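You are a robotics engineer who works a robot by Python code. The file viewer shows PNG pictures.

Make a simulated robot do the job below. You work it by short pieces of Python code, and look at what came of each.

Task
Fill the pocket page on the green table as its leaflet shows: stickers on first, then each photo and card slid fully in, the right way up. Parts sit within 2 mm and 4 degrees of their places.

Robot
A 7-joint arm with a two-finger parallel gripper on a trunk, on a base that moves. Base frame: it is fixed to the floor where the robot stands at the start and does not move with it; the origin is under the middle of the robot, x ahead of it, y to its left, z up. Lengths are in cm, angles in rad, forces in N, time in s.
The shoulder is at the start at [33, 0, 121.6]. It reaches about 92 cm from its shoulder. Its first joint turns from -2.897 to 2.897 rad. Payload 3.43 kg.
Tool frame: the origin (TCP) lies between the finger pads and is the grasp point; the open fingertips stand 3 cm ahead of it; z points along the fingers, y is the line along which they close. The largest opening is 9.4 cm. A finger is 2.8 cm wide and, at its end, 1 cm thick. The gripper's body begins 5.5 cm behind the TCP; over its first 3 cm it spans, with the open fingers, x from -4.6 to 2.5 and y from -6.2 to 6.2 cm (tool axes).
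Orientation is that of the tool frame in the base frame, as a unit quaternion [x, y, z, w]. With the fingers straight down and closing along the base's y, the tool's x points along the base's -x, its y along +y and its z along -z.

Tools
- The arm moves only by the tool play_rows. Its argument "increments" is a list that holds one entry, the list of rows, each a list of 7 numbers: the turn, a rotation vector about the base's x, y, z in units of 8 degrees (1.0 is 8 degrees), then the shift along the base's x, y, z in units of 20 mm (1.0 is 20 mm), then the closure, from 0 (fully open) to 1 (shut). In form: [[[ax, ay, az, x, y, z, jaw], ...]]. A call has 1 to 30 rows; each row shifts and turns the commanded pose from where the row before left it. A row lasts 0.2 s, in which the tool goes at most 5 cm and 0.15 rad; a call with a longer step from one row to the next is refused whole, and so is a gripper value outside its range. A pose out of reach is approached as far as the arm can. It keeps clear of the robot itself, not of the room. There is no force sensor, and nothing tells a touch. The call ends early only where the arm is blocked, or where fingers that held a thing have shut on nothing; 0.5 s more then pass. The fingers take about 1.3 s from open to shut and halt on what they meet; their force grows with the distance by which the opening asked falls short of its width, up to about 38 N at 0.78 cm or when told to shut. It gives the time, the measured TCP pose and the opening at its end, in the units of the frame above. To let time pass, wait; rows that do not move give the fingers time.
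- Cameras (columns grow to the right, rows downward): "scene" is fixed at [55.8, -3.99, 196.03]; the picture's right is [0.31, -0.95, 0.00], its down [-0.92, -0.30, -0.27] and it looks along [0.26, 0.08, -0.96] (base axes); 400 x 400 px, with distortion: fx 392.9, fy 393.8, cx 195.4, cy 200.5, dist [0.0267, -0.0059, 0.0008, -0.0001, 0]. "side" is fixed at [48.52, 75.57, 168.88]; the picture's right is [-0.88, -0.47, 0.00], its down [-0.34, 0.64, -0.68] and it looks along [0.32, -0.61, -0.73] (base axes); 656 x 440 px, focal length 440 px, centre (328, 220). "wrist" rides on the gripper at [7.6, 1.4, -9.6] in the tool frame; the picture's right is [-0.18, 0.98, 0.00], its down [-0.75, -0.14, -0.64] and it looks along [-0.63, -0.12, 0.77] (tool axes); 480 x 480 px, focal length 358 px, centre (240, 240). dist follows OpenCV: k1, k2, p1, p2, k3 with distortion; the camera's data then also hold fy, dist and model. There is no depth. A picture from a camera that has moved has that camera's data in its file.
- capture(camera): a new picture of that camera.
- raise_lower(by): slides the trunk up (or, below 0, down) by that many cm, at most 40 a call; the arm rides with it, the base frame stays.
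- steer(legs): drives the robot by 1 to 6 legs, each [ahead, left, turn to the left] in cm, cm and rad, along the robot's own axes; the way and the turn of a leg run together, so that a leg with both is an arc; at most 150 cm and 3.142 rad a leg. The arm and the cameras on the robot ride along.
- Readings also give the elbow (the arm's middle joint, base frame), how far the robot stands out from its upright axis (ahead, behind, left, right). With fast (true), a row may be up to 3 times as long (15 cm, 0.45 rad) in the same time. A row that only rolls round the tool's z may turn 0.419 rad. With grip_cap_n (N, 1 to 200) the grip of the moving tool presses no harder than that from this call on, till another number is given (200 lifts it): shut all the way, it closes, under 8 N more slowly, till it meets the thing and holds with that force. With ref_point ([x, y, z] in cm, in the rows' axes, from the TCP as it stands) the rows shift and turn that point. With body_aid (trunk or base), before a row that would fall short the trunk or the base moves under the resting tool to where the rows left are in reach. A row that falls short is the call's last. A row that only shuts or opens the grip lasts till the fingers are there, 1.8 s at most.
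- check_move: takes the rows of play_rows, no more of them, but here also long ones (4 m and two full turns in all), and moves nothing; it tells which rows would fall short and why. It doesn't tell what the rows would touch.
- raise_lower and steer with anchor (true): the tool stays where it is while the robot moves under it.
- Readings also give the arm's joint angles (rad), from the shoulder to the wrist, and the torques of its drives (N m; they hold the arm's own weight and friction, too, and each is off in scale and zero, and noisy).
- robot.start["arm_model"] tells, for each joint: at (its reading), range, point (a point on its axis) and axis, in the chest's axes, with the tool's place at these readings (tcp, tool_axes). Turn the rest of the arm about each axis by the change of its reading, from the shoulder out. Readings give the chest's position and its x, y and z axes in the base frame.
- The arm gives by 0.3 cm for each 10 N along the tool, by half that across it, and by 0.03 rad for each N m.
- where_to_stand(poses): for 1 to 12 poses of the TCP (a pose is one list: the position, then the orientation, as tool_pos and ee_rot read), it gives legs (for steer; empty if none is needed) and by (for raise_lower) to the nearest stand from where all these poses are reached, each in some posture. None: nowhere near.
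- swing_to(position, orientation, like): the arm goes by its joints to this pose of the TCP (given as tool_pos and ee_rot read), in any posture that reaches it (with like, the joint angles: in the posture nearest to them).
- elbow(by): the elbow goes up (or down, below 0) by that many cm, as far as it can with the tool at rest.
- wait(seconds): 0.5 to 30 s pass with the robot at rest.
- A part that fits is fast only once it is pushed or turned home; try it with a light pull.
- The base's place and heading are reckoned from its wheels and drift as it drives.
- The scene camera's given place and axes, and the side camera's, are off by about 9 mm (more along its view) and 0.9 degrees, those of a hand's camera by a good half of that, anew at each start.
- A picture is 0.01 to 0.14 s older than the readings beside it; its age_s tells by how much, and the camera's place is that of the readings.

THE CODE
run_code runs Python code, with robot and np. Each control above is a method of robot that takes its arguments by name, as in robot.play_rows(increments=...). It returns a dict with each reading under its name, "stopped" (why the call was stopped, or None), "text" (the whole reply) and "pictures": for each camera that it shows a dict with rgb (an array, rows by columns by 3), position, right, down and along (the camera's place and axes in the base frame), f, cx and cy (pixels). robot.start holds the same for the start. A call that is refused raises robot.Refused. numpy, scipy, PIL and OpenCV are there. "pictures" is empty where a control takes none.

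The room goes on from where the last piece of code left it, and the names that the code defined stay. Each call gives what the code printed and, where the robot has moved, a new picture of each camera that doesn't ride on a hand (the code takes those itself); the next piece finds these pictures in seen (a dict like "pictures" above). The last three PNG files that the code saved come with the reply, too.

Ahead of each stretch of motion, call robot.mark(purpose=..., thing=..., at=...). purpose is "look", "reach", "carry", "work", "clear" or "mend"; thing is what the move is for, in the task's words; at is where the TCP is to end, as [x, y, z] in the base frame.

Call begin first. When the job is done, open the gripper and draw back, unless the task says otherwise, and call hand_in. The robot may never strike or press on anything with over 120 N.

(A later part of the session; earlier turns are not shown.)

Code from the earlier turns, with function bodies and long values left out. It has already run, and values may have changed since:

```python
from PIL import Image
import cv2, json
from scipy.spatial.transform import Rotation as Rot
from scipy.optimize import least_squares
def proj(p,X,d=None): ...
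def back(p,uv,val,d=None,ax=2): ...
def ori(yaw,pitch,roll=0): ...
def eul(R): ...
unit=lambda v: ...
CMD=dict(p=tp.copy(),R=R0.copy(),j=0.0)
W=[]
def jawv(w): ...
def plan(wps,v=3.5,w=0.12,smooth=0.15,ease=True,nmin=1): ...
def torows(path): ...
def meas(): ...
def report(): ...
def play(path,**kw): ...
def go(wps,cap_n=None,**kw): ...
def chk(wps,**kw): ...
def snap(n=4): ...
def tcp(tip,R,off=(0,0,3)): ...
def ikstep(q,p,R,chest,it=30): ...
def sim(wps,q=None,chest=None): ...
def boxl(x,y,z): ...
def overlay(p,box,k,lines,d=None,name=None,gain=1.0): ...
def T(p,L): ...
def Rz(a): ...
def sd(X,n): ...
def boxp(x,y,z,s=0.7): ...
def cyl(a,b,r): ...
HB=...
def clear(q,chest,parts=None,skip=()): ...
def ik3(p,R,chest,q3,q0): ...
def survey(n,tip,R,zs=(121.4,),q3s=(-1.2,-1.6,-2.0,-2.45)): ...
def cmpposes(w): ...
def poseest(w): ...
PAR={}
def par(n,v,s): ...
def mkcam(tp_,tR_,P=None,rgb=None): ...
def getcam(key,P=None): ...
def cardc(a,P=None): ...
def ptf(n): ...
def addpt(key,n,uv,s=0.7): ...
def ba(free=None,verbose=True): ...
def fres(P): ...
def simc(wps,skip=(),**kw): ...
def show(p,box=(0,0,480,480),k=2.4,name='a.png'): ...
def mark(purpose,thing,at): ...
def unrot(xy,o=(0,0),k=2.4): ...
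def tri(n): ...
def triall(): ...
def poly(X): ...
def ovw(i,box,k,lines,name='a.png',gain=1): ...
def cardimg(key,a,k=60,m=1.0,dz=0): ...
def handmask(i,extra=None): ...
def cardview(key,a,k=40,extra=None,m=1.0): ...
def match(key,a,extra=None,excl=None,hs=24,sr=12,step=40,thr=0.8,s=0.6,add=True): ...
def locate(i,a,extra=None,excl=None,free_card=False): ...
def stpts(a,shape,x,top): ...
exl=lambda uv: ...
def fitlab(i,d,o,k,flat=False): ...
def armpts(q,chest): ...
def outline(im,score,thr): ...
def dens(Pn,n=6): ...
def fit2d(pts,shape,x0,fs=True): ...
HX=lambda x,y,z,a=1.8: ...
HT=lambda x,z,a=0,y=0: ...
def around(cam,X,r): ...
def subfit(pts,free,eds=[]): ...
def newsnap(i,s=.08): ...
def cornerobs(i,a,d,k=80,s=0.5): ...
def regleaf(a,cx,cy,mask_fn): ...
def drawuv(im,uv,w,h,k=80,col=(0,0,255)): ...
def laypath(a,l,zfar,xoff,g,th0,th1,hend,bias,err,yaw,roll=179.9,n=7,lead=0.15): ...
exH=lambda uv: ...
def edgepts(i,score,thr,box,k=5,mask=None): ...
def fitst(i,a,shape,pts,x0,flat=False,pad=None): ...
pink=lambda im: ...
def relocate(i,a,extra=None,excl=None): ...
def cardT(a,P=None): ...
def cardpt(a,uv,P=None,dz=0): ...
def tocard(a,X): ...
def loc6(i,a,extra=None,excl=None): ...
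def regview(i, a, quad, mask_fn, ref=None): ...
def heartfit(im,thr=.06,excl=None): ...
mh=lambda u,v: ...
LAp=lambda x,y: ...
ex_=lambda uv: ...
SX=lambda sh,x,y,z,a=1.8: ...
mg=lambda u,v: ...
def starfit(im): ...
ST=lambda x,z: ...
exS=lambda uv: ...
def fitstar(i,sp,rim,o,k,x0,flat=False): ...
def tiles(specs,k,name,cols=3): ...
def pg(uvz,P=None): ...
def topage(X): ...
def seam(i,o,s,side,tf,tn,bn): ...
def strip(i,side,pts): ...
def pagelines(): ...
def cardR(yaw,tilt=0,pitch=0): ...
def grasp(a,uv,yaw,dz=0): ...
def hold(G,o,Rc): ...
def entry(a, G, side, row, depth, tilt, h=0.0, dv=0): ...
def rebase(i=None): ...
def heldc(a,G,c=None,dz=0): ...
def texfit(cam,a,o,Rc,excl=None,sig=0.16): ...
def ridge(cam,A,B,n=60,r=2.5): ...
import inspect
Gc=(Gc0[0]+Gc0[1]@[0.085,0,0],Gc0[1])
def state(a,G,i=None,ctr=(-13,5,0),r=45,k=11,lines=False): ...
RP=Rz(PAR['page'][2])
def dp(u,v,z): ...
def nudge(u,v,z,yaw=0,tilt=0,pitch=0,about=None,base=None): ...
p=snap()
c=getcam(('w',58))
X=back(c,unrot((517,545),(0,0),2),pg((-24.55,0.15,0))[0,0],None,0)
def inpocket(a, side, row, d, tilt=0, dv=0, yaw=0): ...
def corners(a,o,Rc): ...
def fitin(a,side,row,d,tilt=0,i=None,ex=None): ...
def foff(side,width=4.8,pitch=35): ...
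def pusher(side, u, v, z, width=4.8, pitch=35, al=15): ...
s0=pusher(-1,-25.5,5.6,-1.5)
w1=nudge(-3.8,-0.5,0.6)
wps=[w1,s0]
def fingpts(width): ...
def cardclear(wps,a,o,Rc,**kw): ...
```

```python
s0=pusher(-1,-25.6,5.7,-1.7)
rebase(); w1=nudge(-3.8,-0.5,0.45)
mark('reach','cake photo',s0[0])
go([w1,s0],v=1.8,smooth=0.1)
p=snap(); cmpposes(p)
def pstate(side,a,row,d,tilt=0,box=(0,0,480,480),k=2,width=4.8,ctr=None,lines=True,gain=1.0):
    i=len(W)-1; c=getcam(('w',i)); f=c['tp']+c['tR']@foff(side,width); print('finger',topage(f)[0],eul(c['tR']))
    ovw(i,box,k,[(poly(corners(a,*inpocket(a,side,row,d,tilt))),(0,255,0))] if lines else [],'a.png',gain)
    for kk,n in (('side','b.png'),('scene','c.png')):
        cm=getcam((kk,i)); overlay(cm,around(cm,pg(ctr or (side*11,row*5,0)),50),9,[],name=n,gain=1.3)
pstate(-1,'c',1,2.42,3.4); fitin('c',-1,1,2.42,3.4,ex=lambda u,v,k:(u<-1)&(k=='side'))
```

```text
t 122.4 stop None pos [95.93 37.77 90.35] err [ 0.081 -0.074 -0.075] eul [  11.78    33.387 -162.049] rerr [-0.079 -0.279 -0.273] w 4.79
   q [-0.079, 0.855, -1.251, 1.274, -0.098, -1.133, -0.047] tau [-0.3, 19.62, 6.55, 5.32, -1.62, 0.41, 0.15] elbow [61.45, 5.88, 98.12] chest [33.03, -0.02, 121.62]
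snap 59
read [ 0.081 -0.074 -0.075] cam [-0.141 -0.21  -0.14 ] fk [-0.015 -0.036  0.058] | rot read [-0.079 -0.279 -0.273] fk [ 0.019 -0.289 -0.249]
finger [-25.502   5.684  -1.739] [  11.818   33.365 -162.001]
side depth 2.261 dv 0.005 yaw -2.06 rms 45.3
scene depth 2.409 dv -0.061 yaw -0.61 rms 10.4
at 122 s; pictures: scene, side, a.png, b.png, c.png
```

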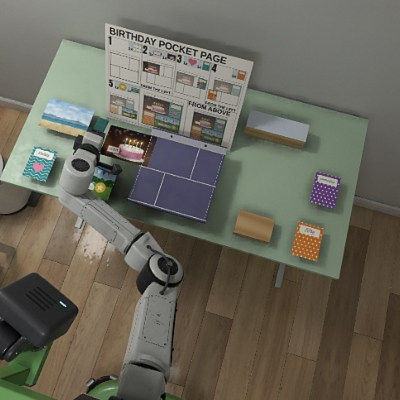

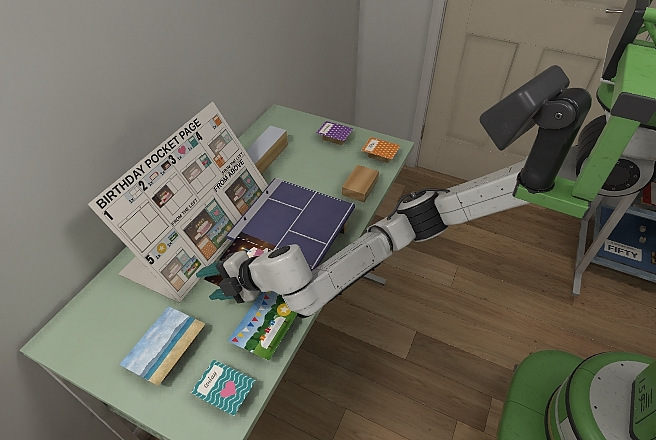

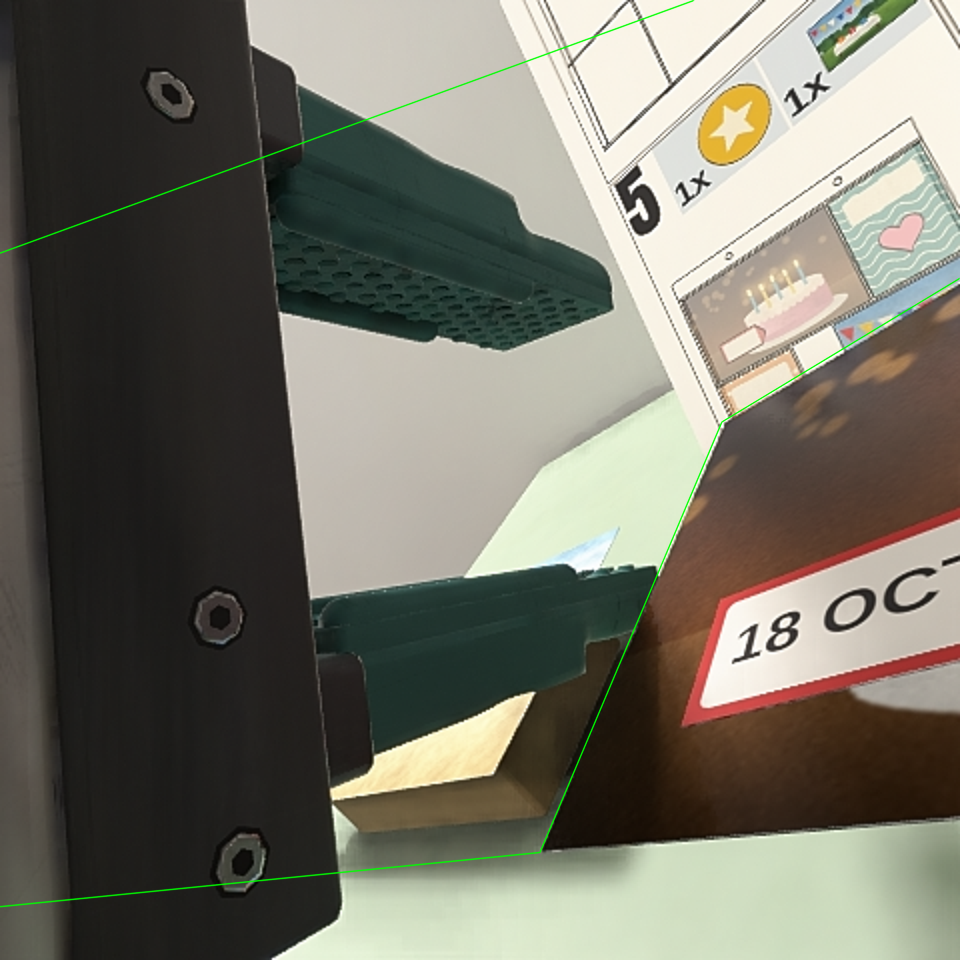

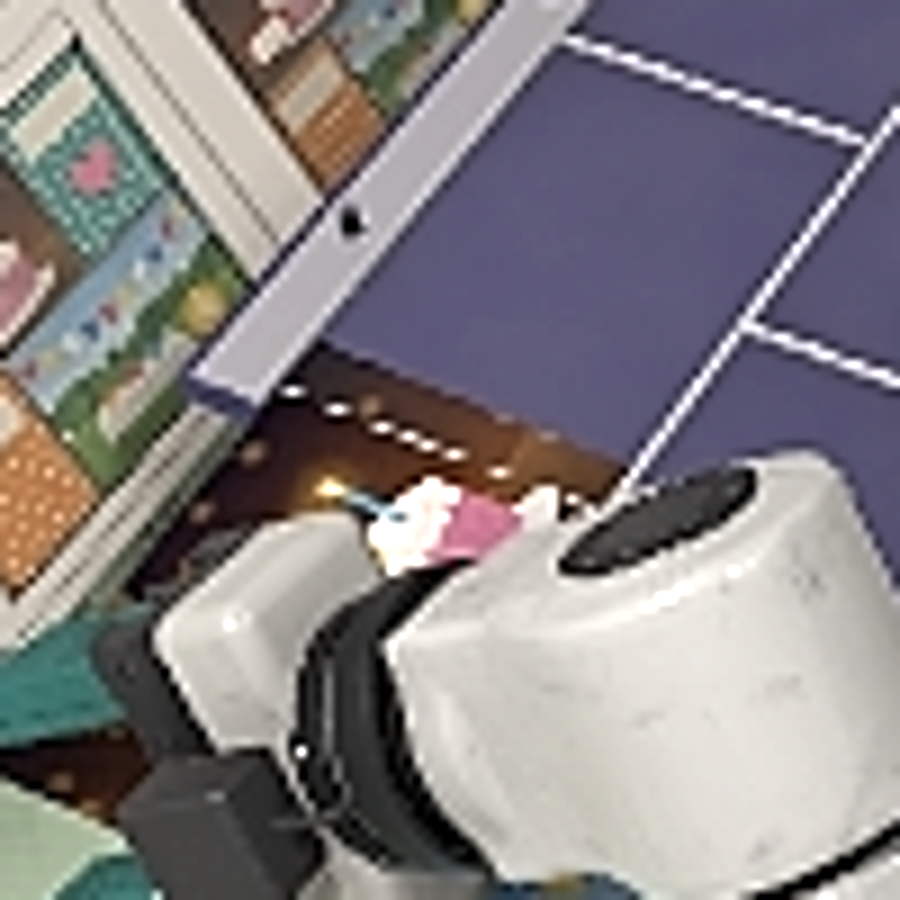

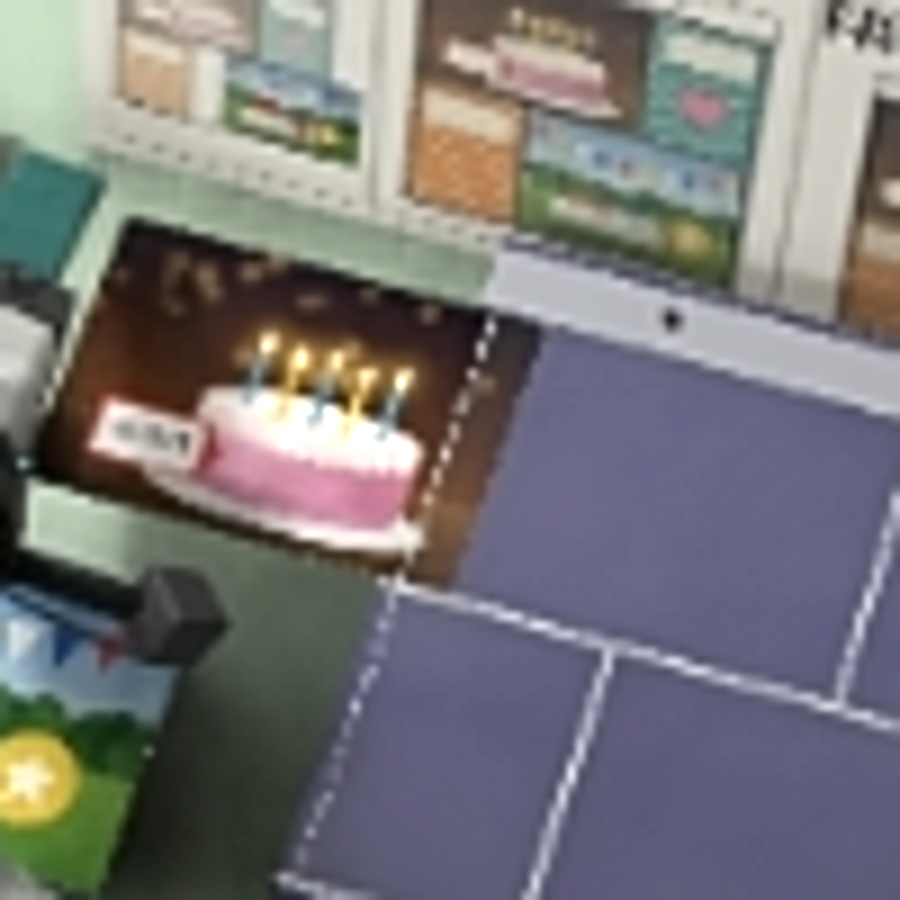

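```python
rebase()
mark('work','cake photo',pusher(-1,-11.4,5.7,0)[0])
wps=[pusher(-1,u,5.7,z) for u,z in [(-25.15,-1.74),(-23.8,-1.17),(-22.2,-0.84),(-21,-0.72)]]
go(wps,v=0.45,smooth=0.05)
p=snap(); cmpposes(p); pstate(-1,'c',1,6.2,1.3); fitin('c',-1,1,6.2,1.3,ex=lambda u,v,k:(u<-1)&(k=='side'))
```

```text
t 125.4 stop None pos [96.03 33.32 91.46] err [0.031 0.073 0.055] eul [  12.45    33.747 -161.669] rerr [0.155 0.139 0.187] w 4.79
   q [0.051, 0.81, -1.251, 1.417, -0.082, -1.157, -0.148] tau [-0.07, 18.72, 5.95, 5.58, -1.57, 0.36, 0.09] elbow [61.03, 2.44, 96.66] chest [33.03, -0.02, 121.62]
snap 60
read [0.031 0.073 0.055] cam [-0.128 -0.075  0.045] fk [0.081 0.05  0.19 ] | rot read [0.155 0.139 0.187] fk [0.068 0.013 0.275]
finger [-21.037   5.682  -0.615] [  12.415   33.681 -161.763]
side depth 5.968 dv 0.46 yaw -9.49 rms 44.4
scene depth 6.044 dv -0.043 yaw 0.74 rms 10.7
at 125 s; pictures: scene, side, a.png, b.png, c.png
```

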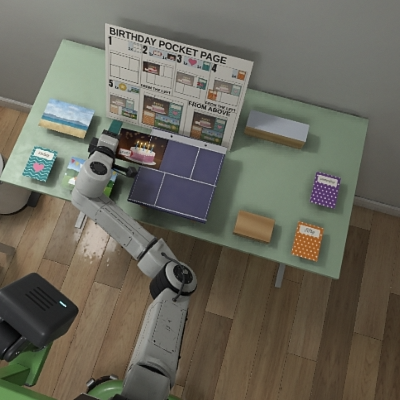

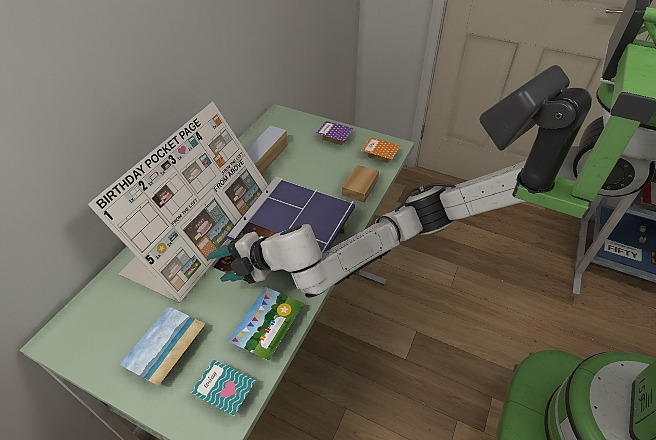

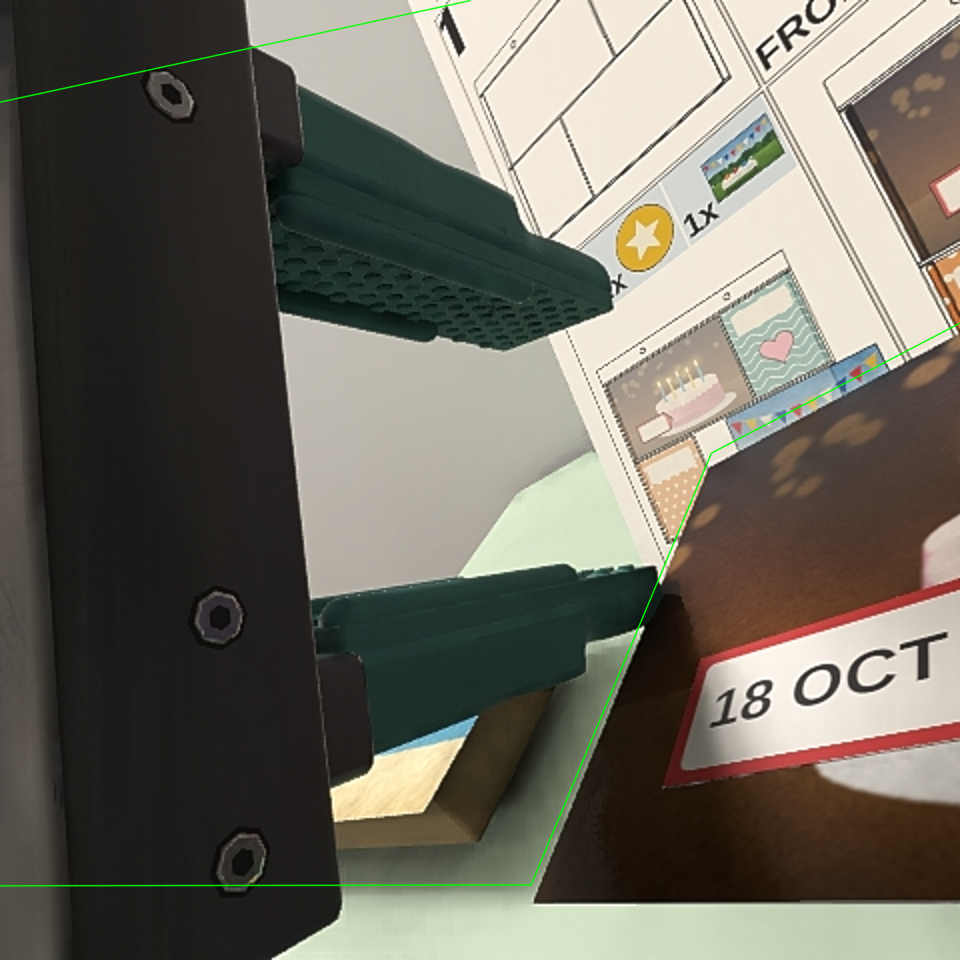

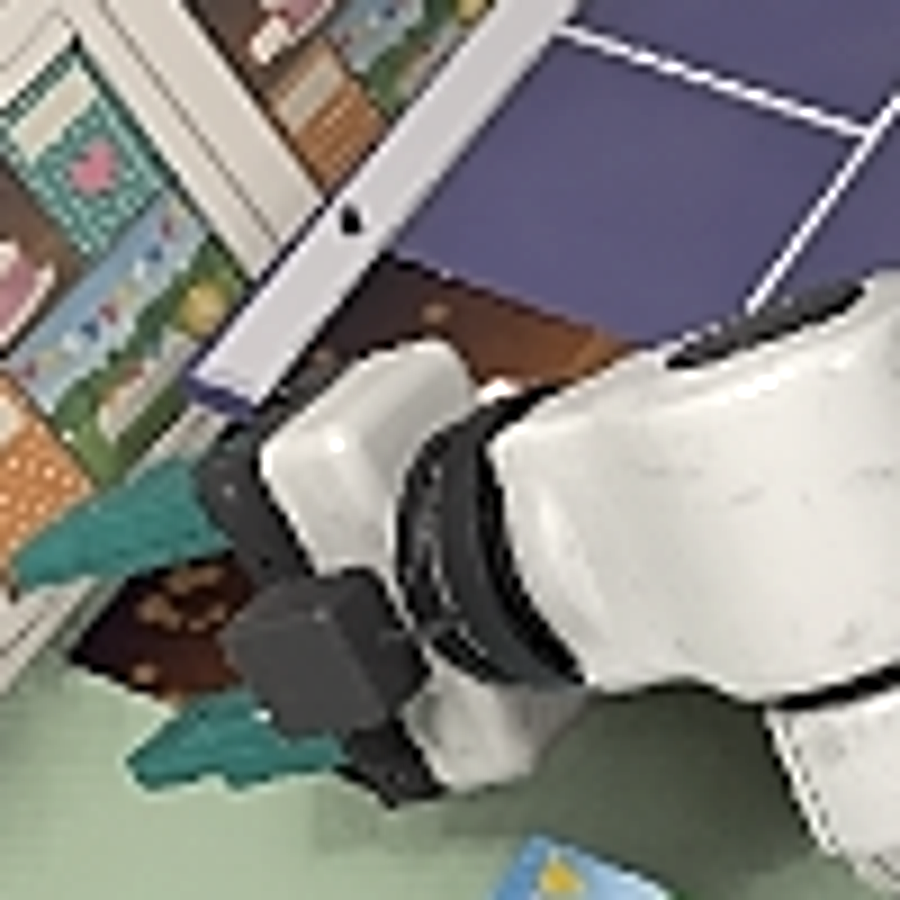

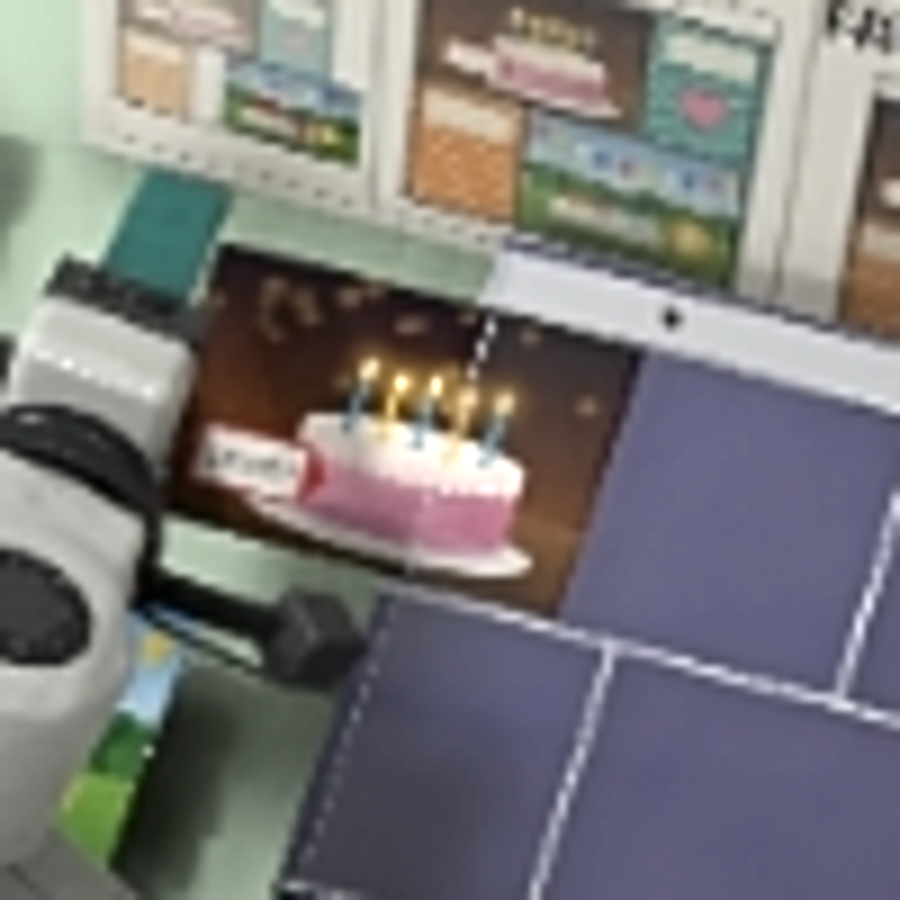

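```python
ims=[]
for kk in ('side','scene'):
    row=[]
    for i in (58,59,60):
        cm=getcam((kk,i)); row.append(overlay(cm,around(cm,pg((0,2,0)),65),3.5,[],gain=1.2))
    ims.append(np.hstack(row))
Image.fromarray(np.vstack(ims)).save('a.png')
for kk in ('side','scene'):
    for ctr in [(3.8,6,0.2),(7,0,0.2),(-6,11.5,0.2),(6,11.5,0.2)]:
        cm=getcam((kk,59)); b=around(cm,pg(ctr),10)
        A=cv2.cvtColor(W[59][kk]['rgb'],cv2.COLOR_RGB2GRAY)[b[1]:b[3],b[0]:b[2]].astype(np.float32); B=cv2.cvtColor(W[60][kk]['rgb'],cv2.COLOR_RGB2GRAY)[b[1]:b[3],b[0]:b[2]].astype(np.float32)
        try: print(kk,ctr,cv2.findTransformECC(A,B,np.eye(2,3,dtype=np.float32),cv2.MOTION_TRANSLATION)[1][:,2])
        except Exception as e: print('x')
c=getcam(('w',60))
for z in (-0.17,-0.25,-0.35): print(topage(back(c,[unrot((536,902),(0,0),2),unrot((707,466),(0,0),2)],87.547+z)))
```

```text
side (3.8, 6, 0.2) [-0.012 -0.928]
side (7, 0, 0.2) [-0.395 -0.957]
side (-6, 11.5, 0.2) [-0.277 -0.368]
side (6, 11.5, 0.2) [-0.564 -1.091]
scene (3.8, 6, 0.2) [-0.127  0.158]
scene (7, 0, 0.2) [ 0.451 -0.524]
scene (-6, 11.5, 0.2) [ 0.107 -0.384]
scene (6, 11.5, 0.2) [-0.149 -0.628]
[[-20.634   0.01   -0.17 ]
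 [-20.824   9.861  -0.17 ]]
[[-20.743   0.059  -0.25 ]
 [-20.935  10.048  -0.25 ]]
[[-20.878   0.119  -0.35 ]
 [-21.073  10.282  -0.35 ]]
at 125 s; pictures: a.png
```

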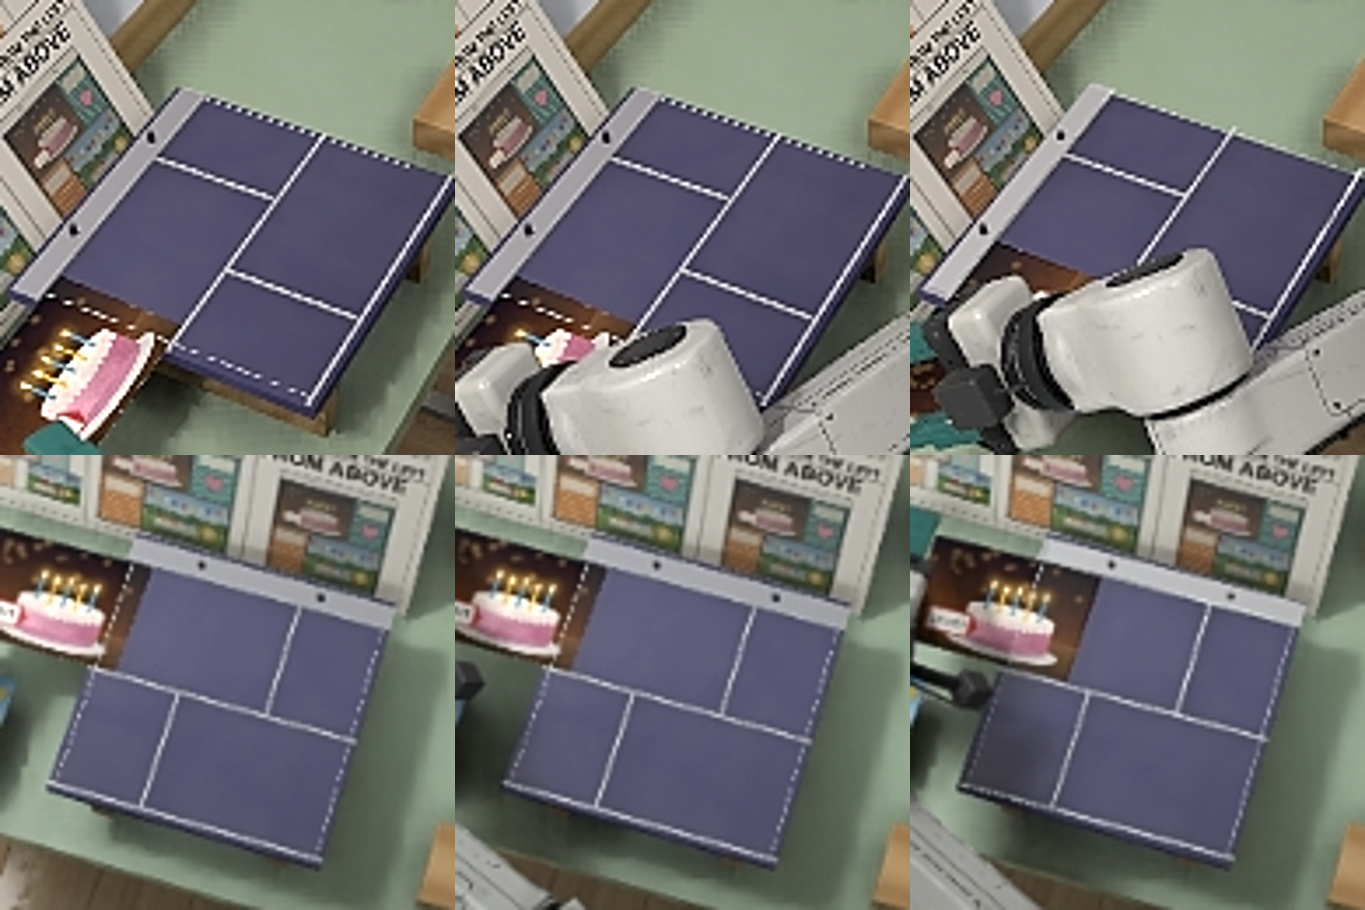

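```python
ims=[]
for kk in ('side','scene'):
    row=[]
    for i in (58,60):
        cm=getcam((kk,i)); row.append(overlay(cm,around(cm,pg((9,5,0)),30),10,[],gain=1.2))
    ims.append(np.hstack(row))
Image.fromarray(np.vstack(ims)).save('a.png')
ims=[]
for kk,ct in (('side',(-9,11,0)),('scene',(-9,-8,0))):
    row=[]
    for i in (58,60):
        cm=getcam((kk,i)); row.append(overlay(cm,around(cm,pg(ct),25),12,[],gain=1.2))
    ims.append(np.hstack(row))
Image.fromarray(np.vstack(ims)).save('b.png')
show(W[60],(270,250,370,350),10,'c.png')
```

```text
at 125 s; pictures: a.png, b.png, c.png
```

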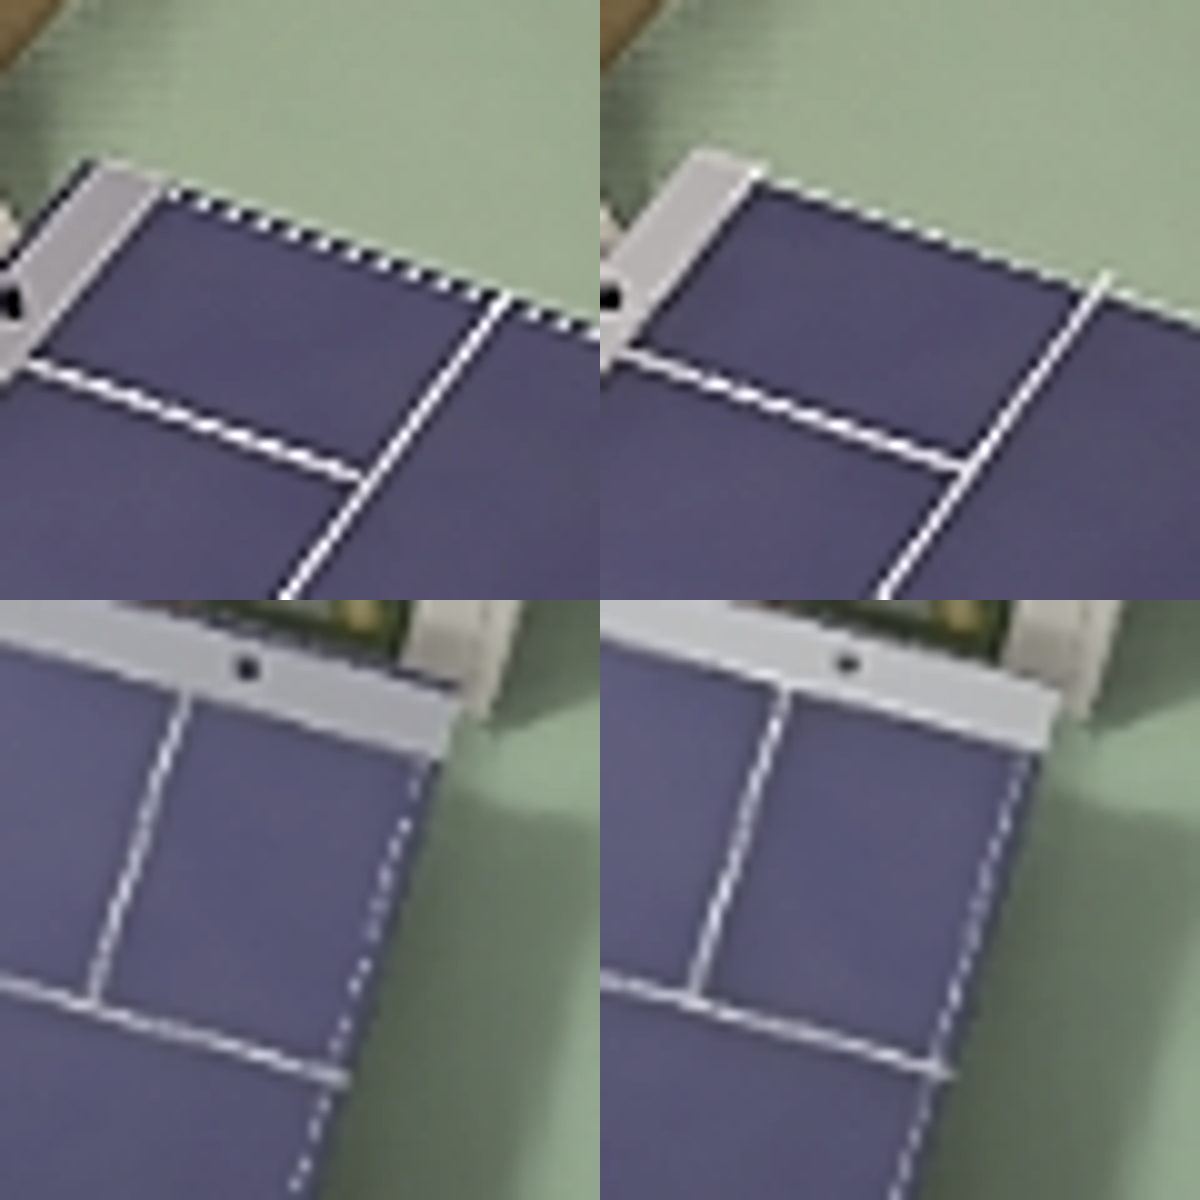

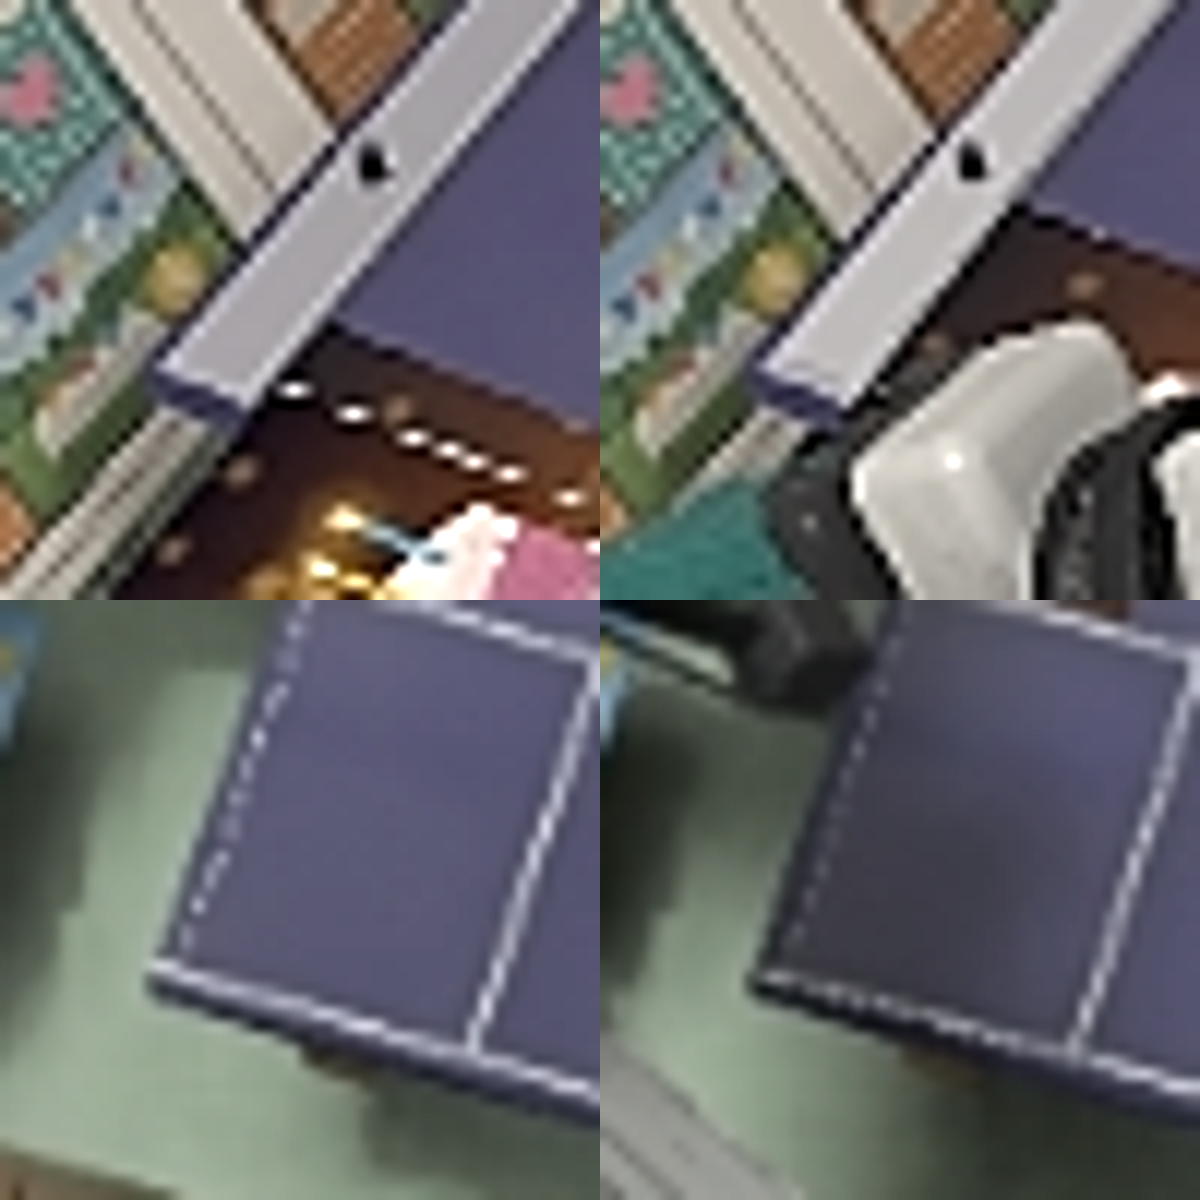

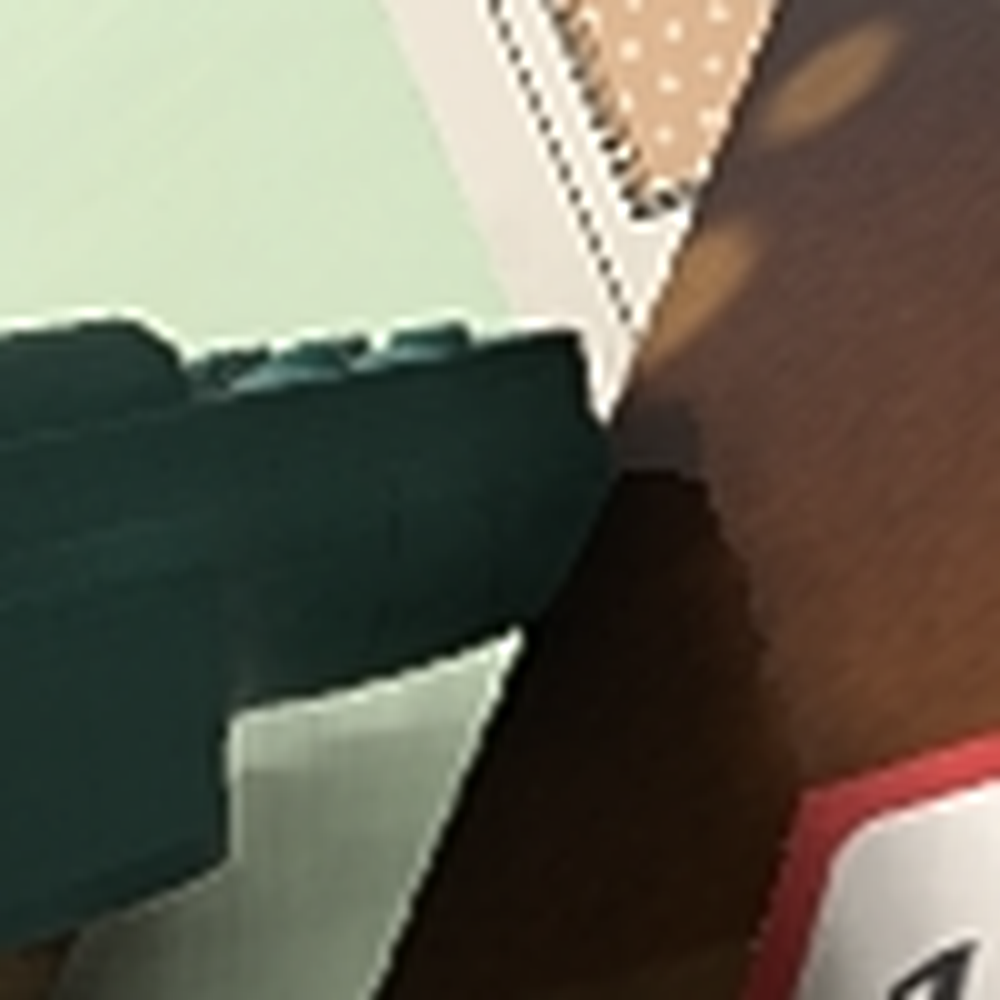

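```python
SEAMS={'midL':((-10.5,0),(-4.6,0)),'midC':((-3,0),(3,0)),'midR':((4.6,0),(10.5,0)),'nearL':((-10.5,-10.6),(-4.6,-10.6)),'nearC':((-3,-10.6),(3,-10.6)),'nearR':((4,-10.6),(10.3,-10.6)),'divF':((3.81,1),(3.81,9.5)),'divN':((-3.81,-1),(-3.81,-9.5))}
def pagefit(i,use,ref=52,verbose=True):
    A=[];b=[];names=[]
    for kk,ns in use.items():
        for n in ns:
            a0,a1=[pg((*x,0.2))[0] for x in SEAMS[n]]; cm=getcam((kk,i))
            r1=ridge(cm,a0,a1); r0=ridge(getcam((kk,ref)),a0,a1); e=proj(cm,np.array([a0,a1])); d=unit(e[1]-e[0]); nn=np.array([-d[1],d[0]])
            for j in range(4):
                X=a0+(a1-a0)*(j+.5)/4; u,v,_=topage(X)[0]
                J=[((proj(cm,X+0.01*dp(*m))-proj(cm,X))[0]@nn)/0.01 for m in [(1,0,0),(0,1,0),(0,0,1),(-v/57.3,u/57.3,0),(0,0,u/57.3),(0,0,v/57.3)]]
                A.append(J); b.append((r1[j]-r0[j])@nn)
            if verbose: print(kk,n,np.round(b[-4:],2))
    A=np.array(A);b=np.array(b); s=least_squares(lambda x:np.r_[A@x-b,x*0.05],np.zeros(6),loss='soft_l1',f_scale=.05)
    print('page du dv dz yaw slope_u slope_v',s.x,'res',np.median(np.abs(s.fun))); return s.x
pagefit(58,{'scene':list(SEAMS),'side':list(SEAMS)},verbose=False)
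pagefit(60,{'scene':list(SEAMS),'side':['midR','nearR','divF']})
```

```text
page du dv dz yaw slope_u slope_v [ 0.066 -0.017  0.007  0.133  0.032 -0.009] res 0.01584064551376341
scene midL [0.26 0.25 0.11 0.01]
scene midC [-0.15 -0.25 -0.25 -0.3 ]
scene midR [-0.51 -0.48 -0.69 -0.78]
scene nearL [0.2  0.21 0.14 0.04]
scene nearC [-0.09 -0.19 -0.17 -0.34]
scene nearR [-0.36 -0.43 -0.54 -0.67]
scene divF [0.2  0.2  0.08 0.11]
scene divN [-0.31 -0.47 -0.46 -0.53]
side midR [-0.77 -0.85 -0.85 -0.94]
side nearR [-0.57 -0.59 -0.78 -0.83]
side divF [1.19 1.04 1.02 1.03]
page du dv dz yaw slope_u slope_v [ 0.119 -0.007  0.247  0.435  1.281  0.025] res 0.02694763599803783
at 125 s; pictures: none, as the robot has not moved
```

```python
rebase()
s1=pusher(-1,-21.45,6.2,-1.35,al=-2)
mark('mend','cake photo',s1[0])
go([pusher(-1,-21.6,5.7,-0.55),s1],v=0.35,w=0.08,smooth=0.05)
p=snap(); cmpposes(p); pstate(-1,'c',1,6.05,1.3); fitin('c',-1,1,6.05,1.3,ex=lambda u,v,k:(u<-1)&(k=='side'))
pagefit(61,{'scene':list(SEAMS),'side':['midR','nearR','divF']},verbose=False)
```

```text
t 127.6 stop None pos [96.48 35.21 90.52] err [0.039 0.168 0.004] eul [  0.494  34.921 177.754] rerr [ 0.16  -0.053 -0.087] w 4.79
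   q [-0.084, 0.904, -1.302, 1.246, -0.073, -1.292, -0.243] tau [-0.42, 20.85, 6.8, 5.45, -1.5, 0.16, 0.08] elbow [62.31, 5.99, 99.41] chest [33.03, -0.02, 121.62]
snap 61
read [0.039 0.168 0.004] cam [-0.156  0.02  -0.209] fk [-0.101  0.082 -0.034] | rot read [ 0.16  -0.053 -0.087] fk [ 0.071 -0.041 -0.059]
finger [-21.561   6.123  -1.429] [  0.445  34.918 177.681]
side depth 5.999 dv 0.051 yaw -0.13 rms 33.6
scene depth 6.027 dv -0.013 yaw 0.18 rms 8.7
page du dv dz yaw slope_u slope_v [ 0.072 -0.014 -0.006  0.285  0.244 -0.077] res 0.014378764466603598
at 128 s; pictures: scene, side, a.png, b.png, c.png
```

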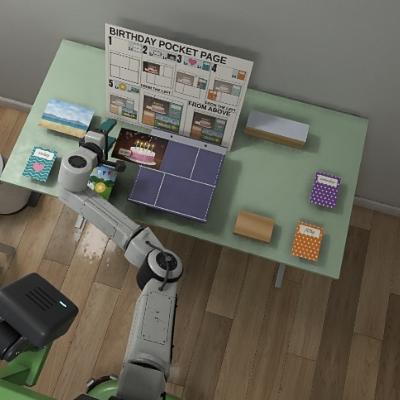

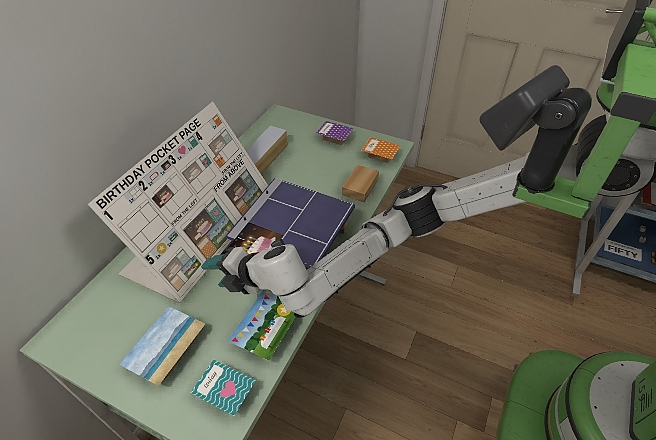

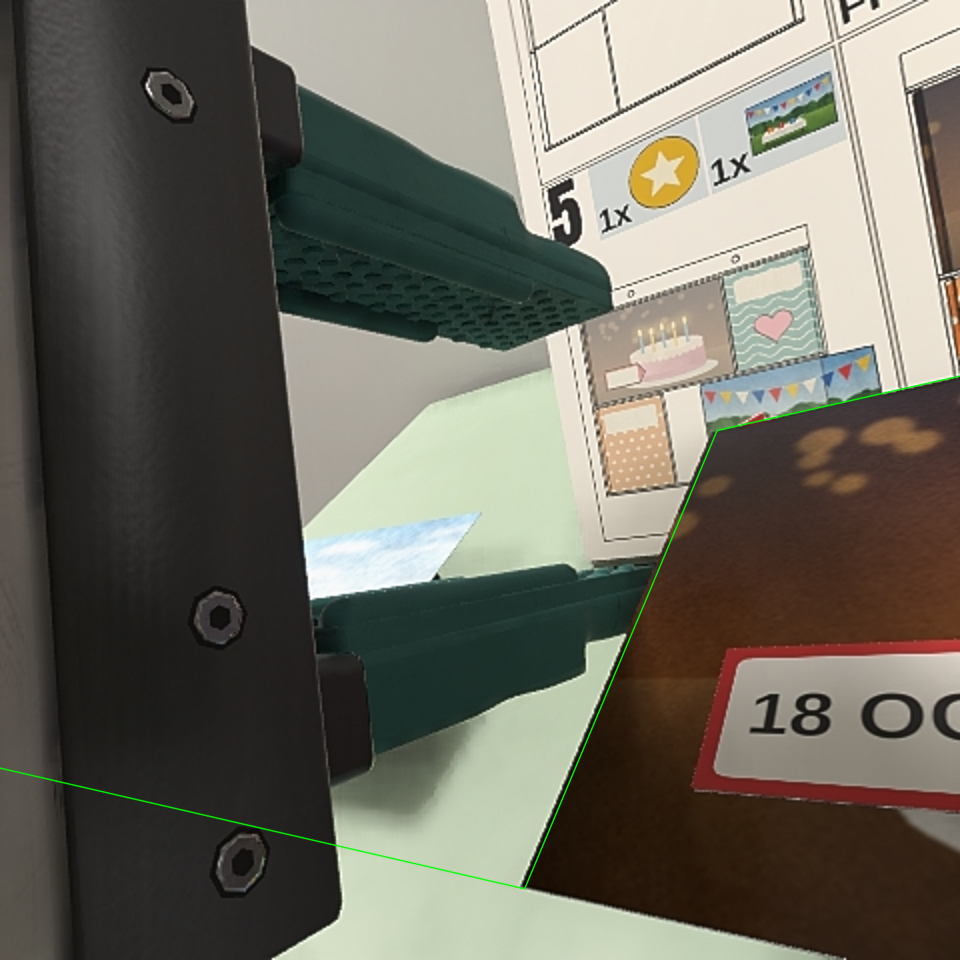

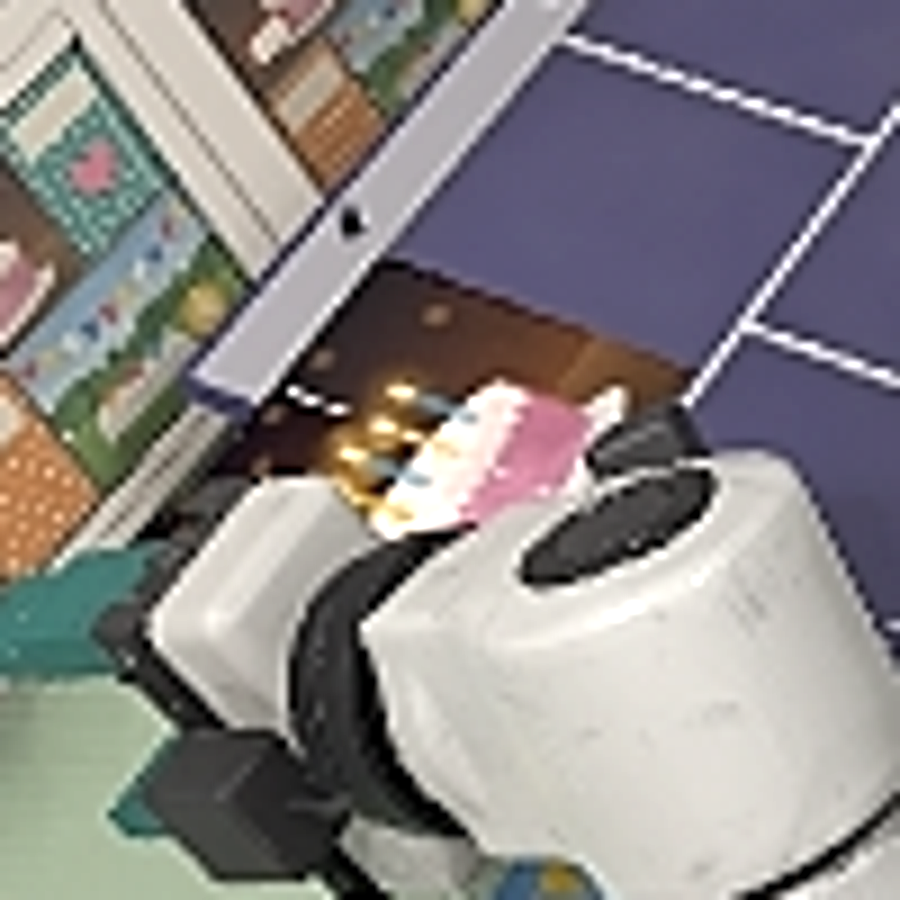

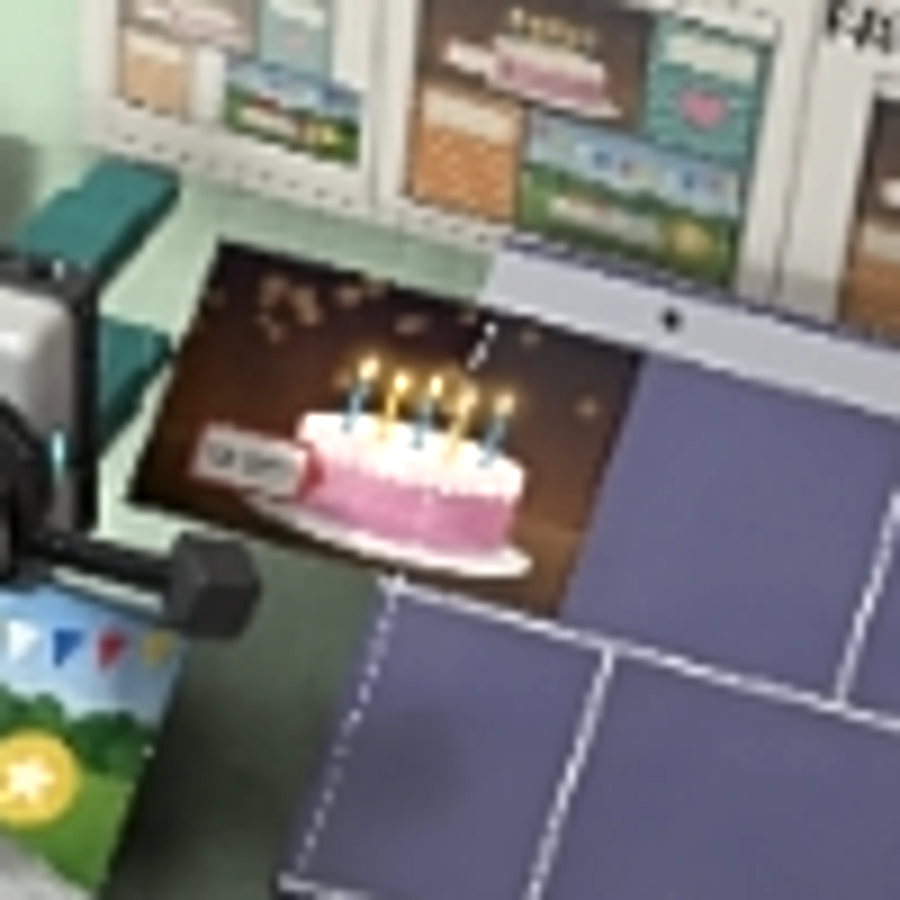

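```python
rebase()
mark('work','cake photo',pusher(-1,-11.8,6.2,-1,al=-2)[0])
go([pusher(-1,-21.1,6.15,-1.43,al=-2),pusher(-1,-18.0,6.17,-1.22,al=-2)],v=0.5,smooth=0.05)
p=snap(); cmpposes(p); pstate(-1,'c',1,9.05,0); fitin('c',-1,1,9.05,0,ex=lambda u,v,k:(u<-1)&(k=='side'))
pagefit(len(W)-1,{'scene':list(SEAMS)[1:],'side':['midR','nearR','divF']},verbose=False)
```

```text
t 129.9 stop None pos [96.6  31.58 90.73] err [ 0.076 -0.013  0.084] eul [  0.492  35.065 177.751] rerr [ 0.156  0.091 -0.089] w 4.79
   q [0.024, 0.873, -1.326, 1.346, -0.082, -1.299, -0.283] tau [-0.44, 19.05, 6.6, 4.81, -1.54, 0.37, 0.03] elbow [61.94, 2.81, 98.28] chest [33.01, -0.04, 121.6]
snap 62
read [ 0.076 -0.013  0.084] cam [-0.23  -0.141 -0.1  ] fk [ 0.039 -0.046 -0.01 ] | rot read [ 0.156  0.091 -0.089] fk [ 0.211 -0.064 -0.097]
finger [-17.96    6.121  -1.223] [  0.481  34.98  177.76 ]
side depth 9.134 dv -0.038 yaw 1.17 rms 41.8
scene depth 9.163 dv -0.082 yaw 1.08 rms 8.4
page du dv dz yaw slope_u slope_v [ 0.11  -0.012 -0.004  0.345  0.076  0.014] res 0.02058853624228918
at 130 s; pictures: scene, side, a.png, b.png, c.png
```

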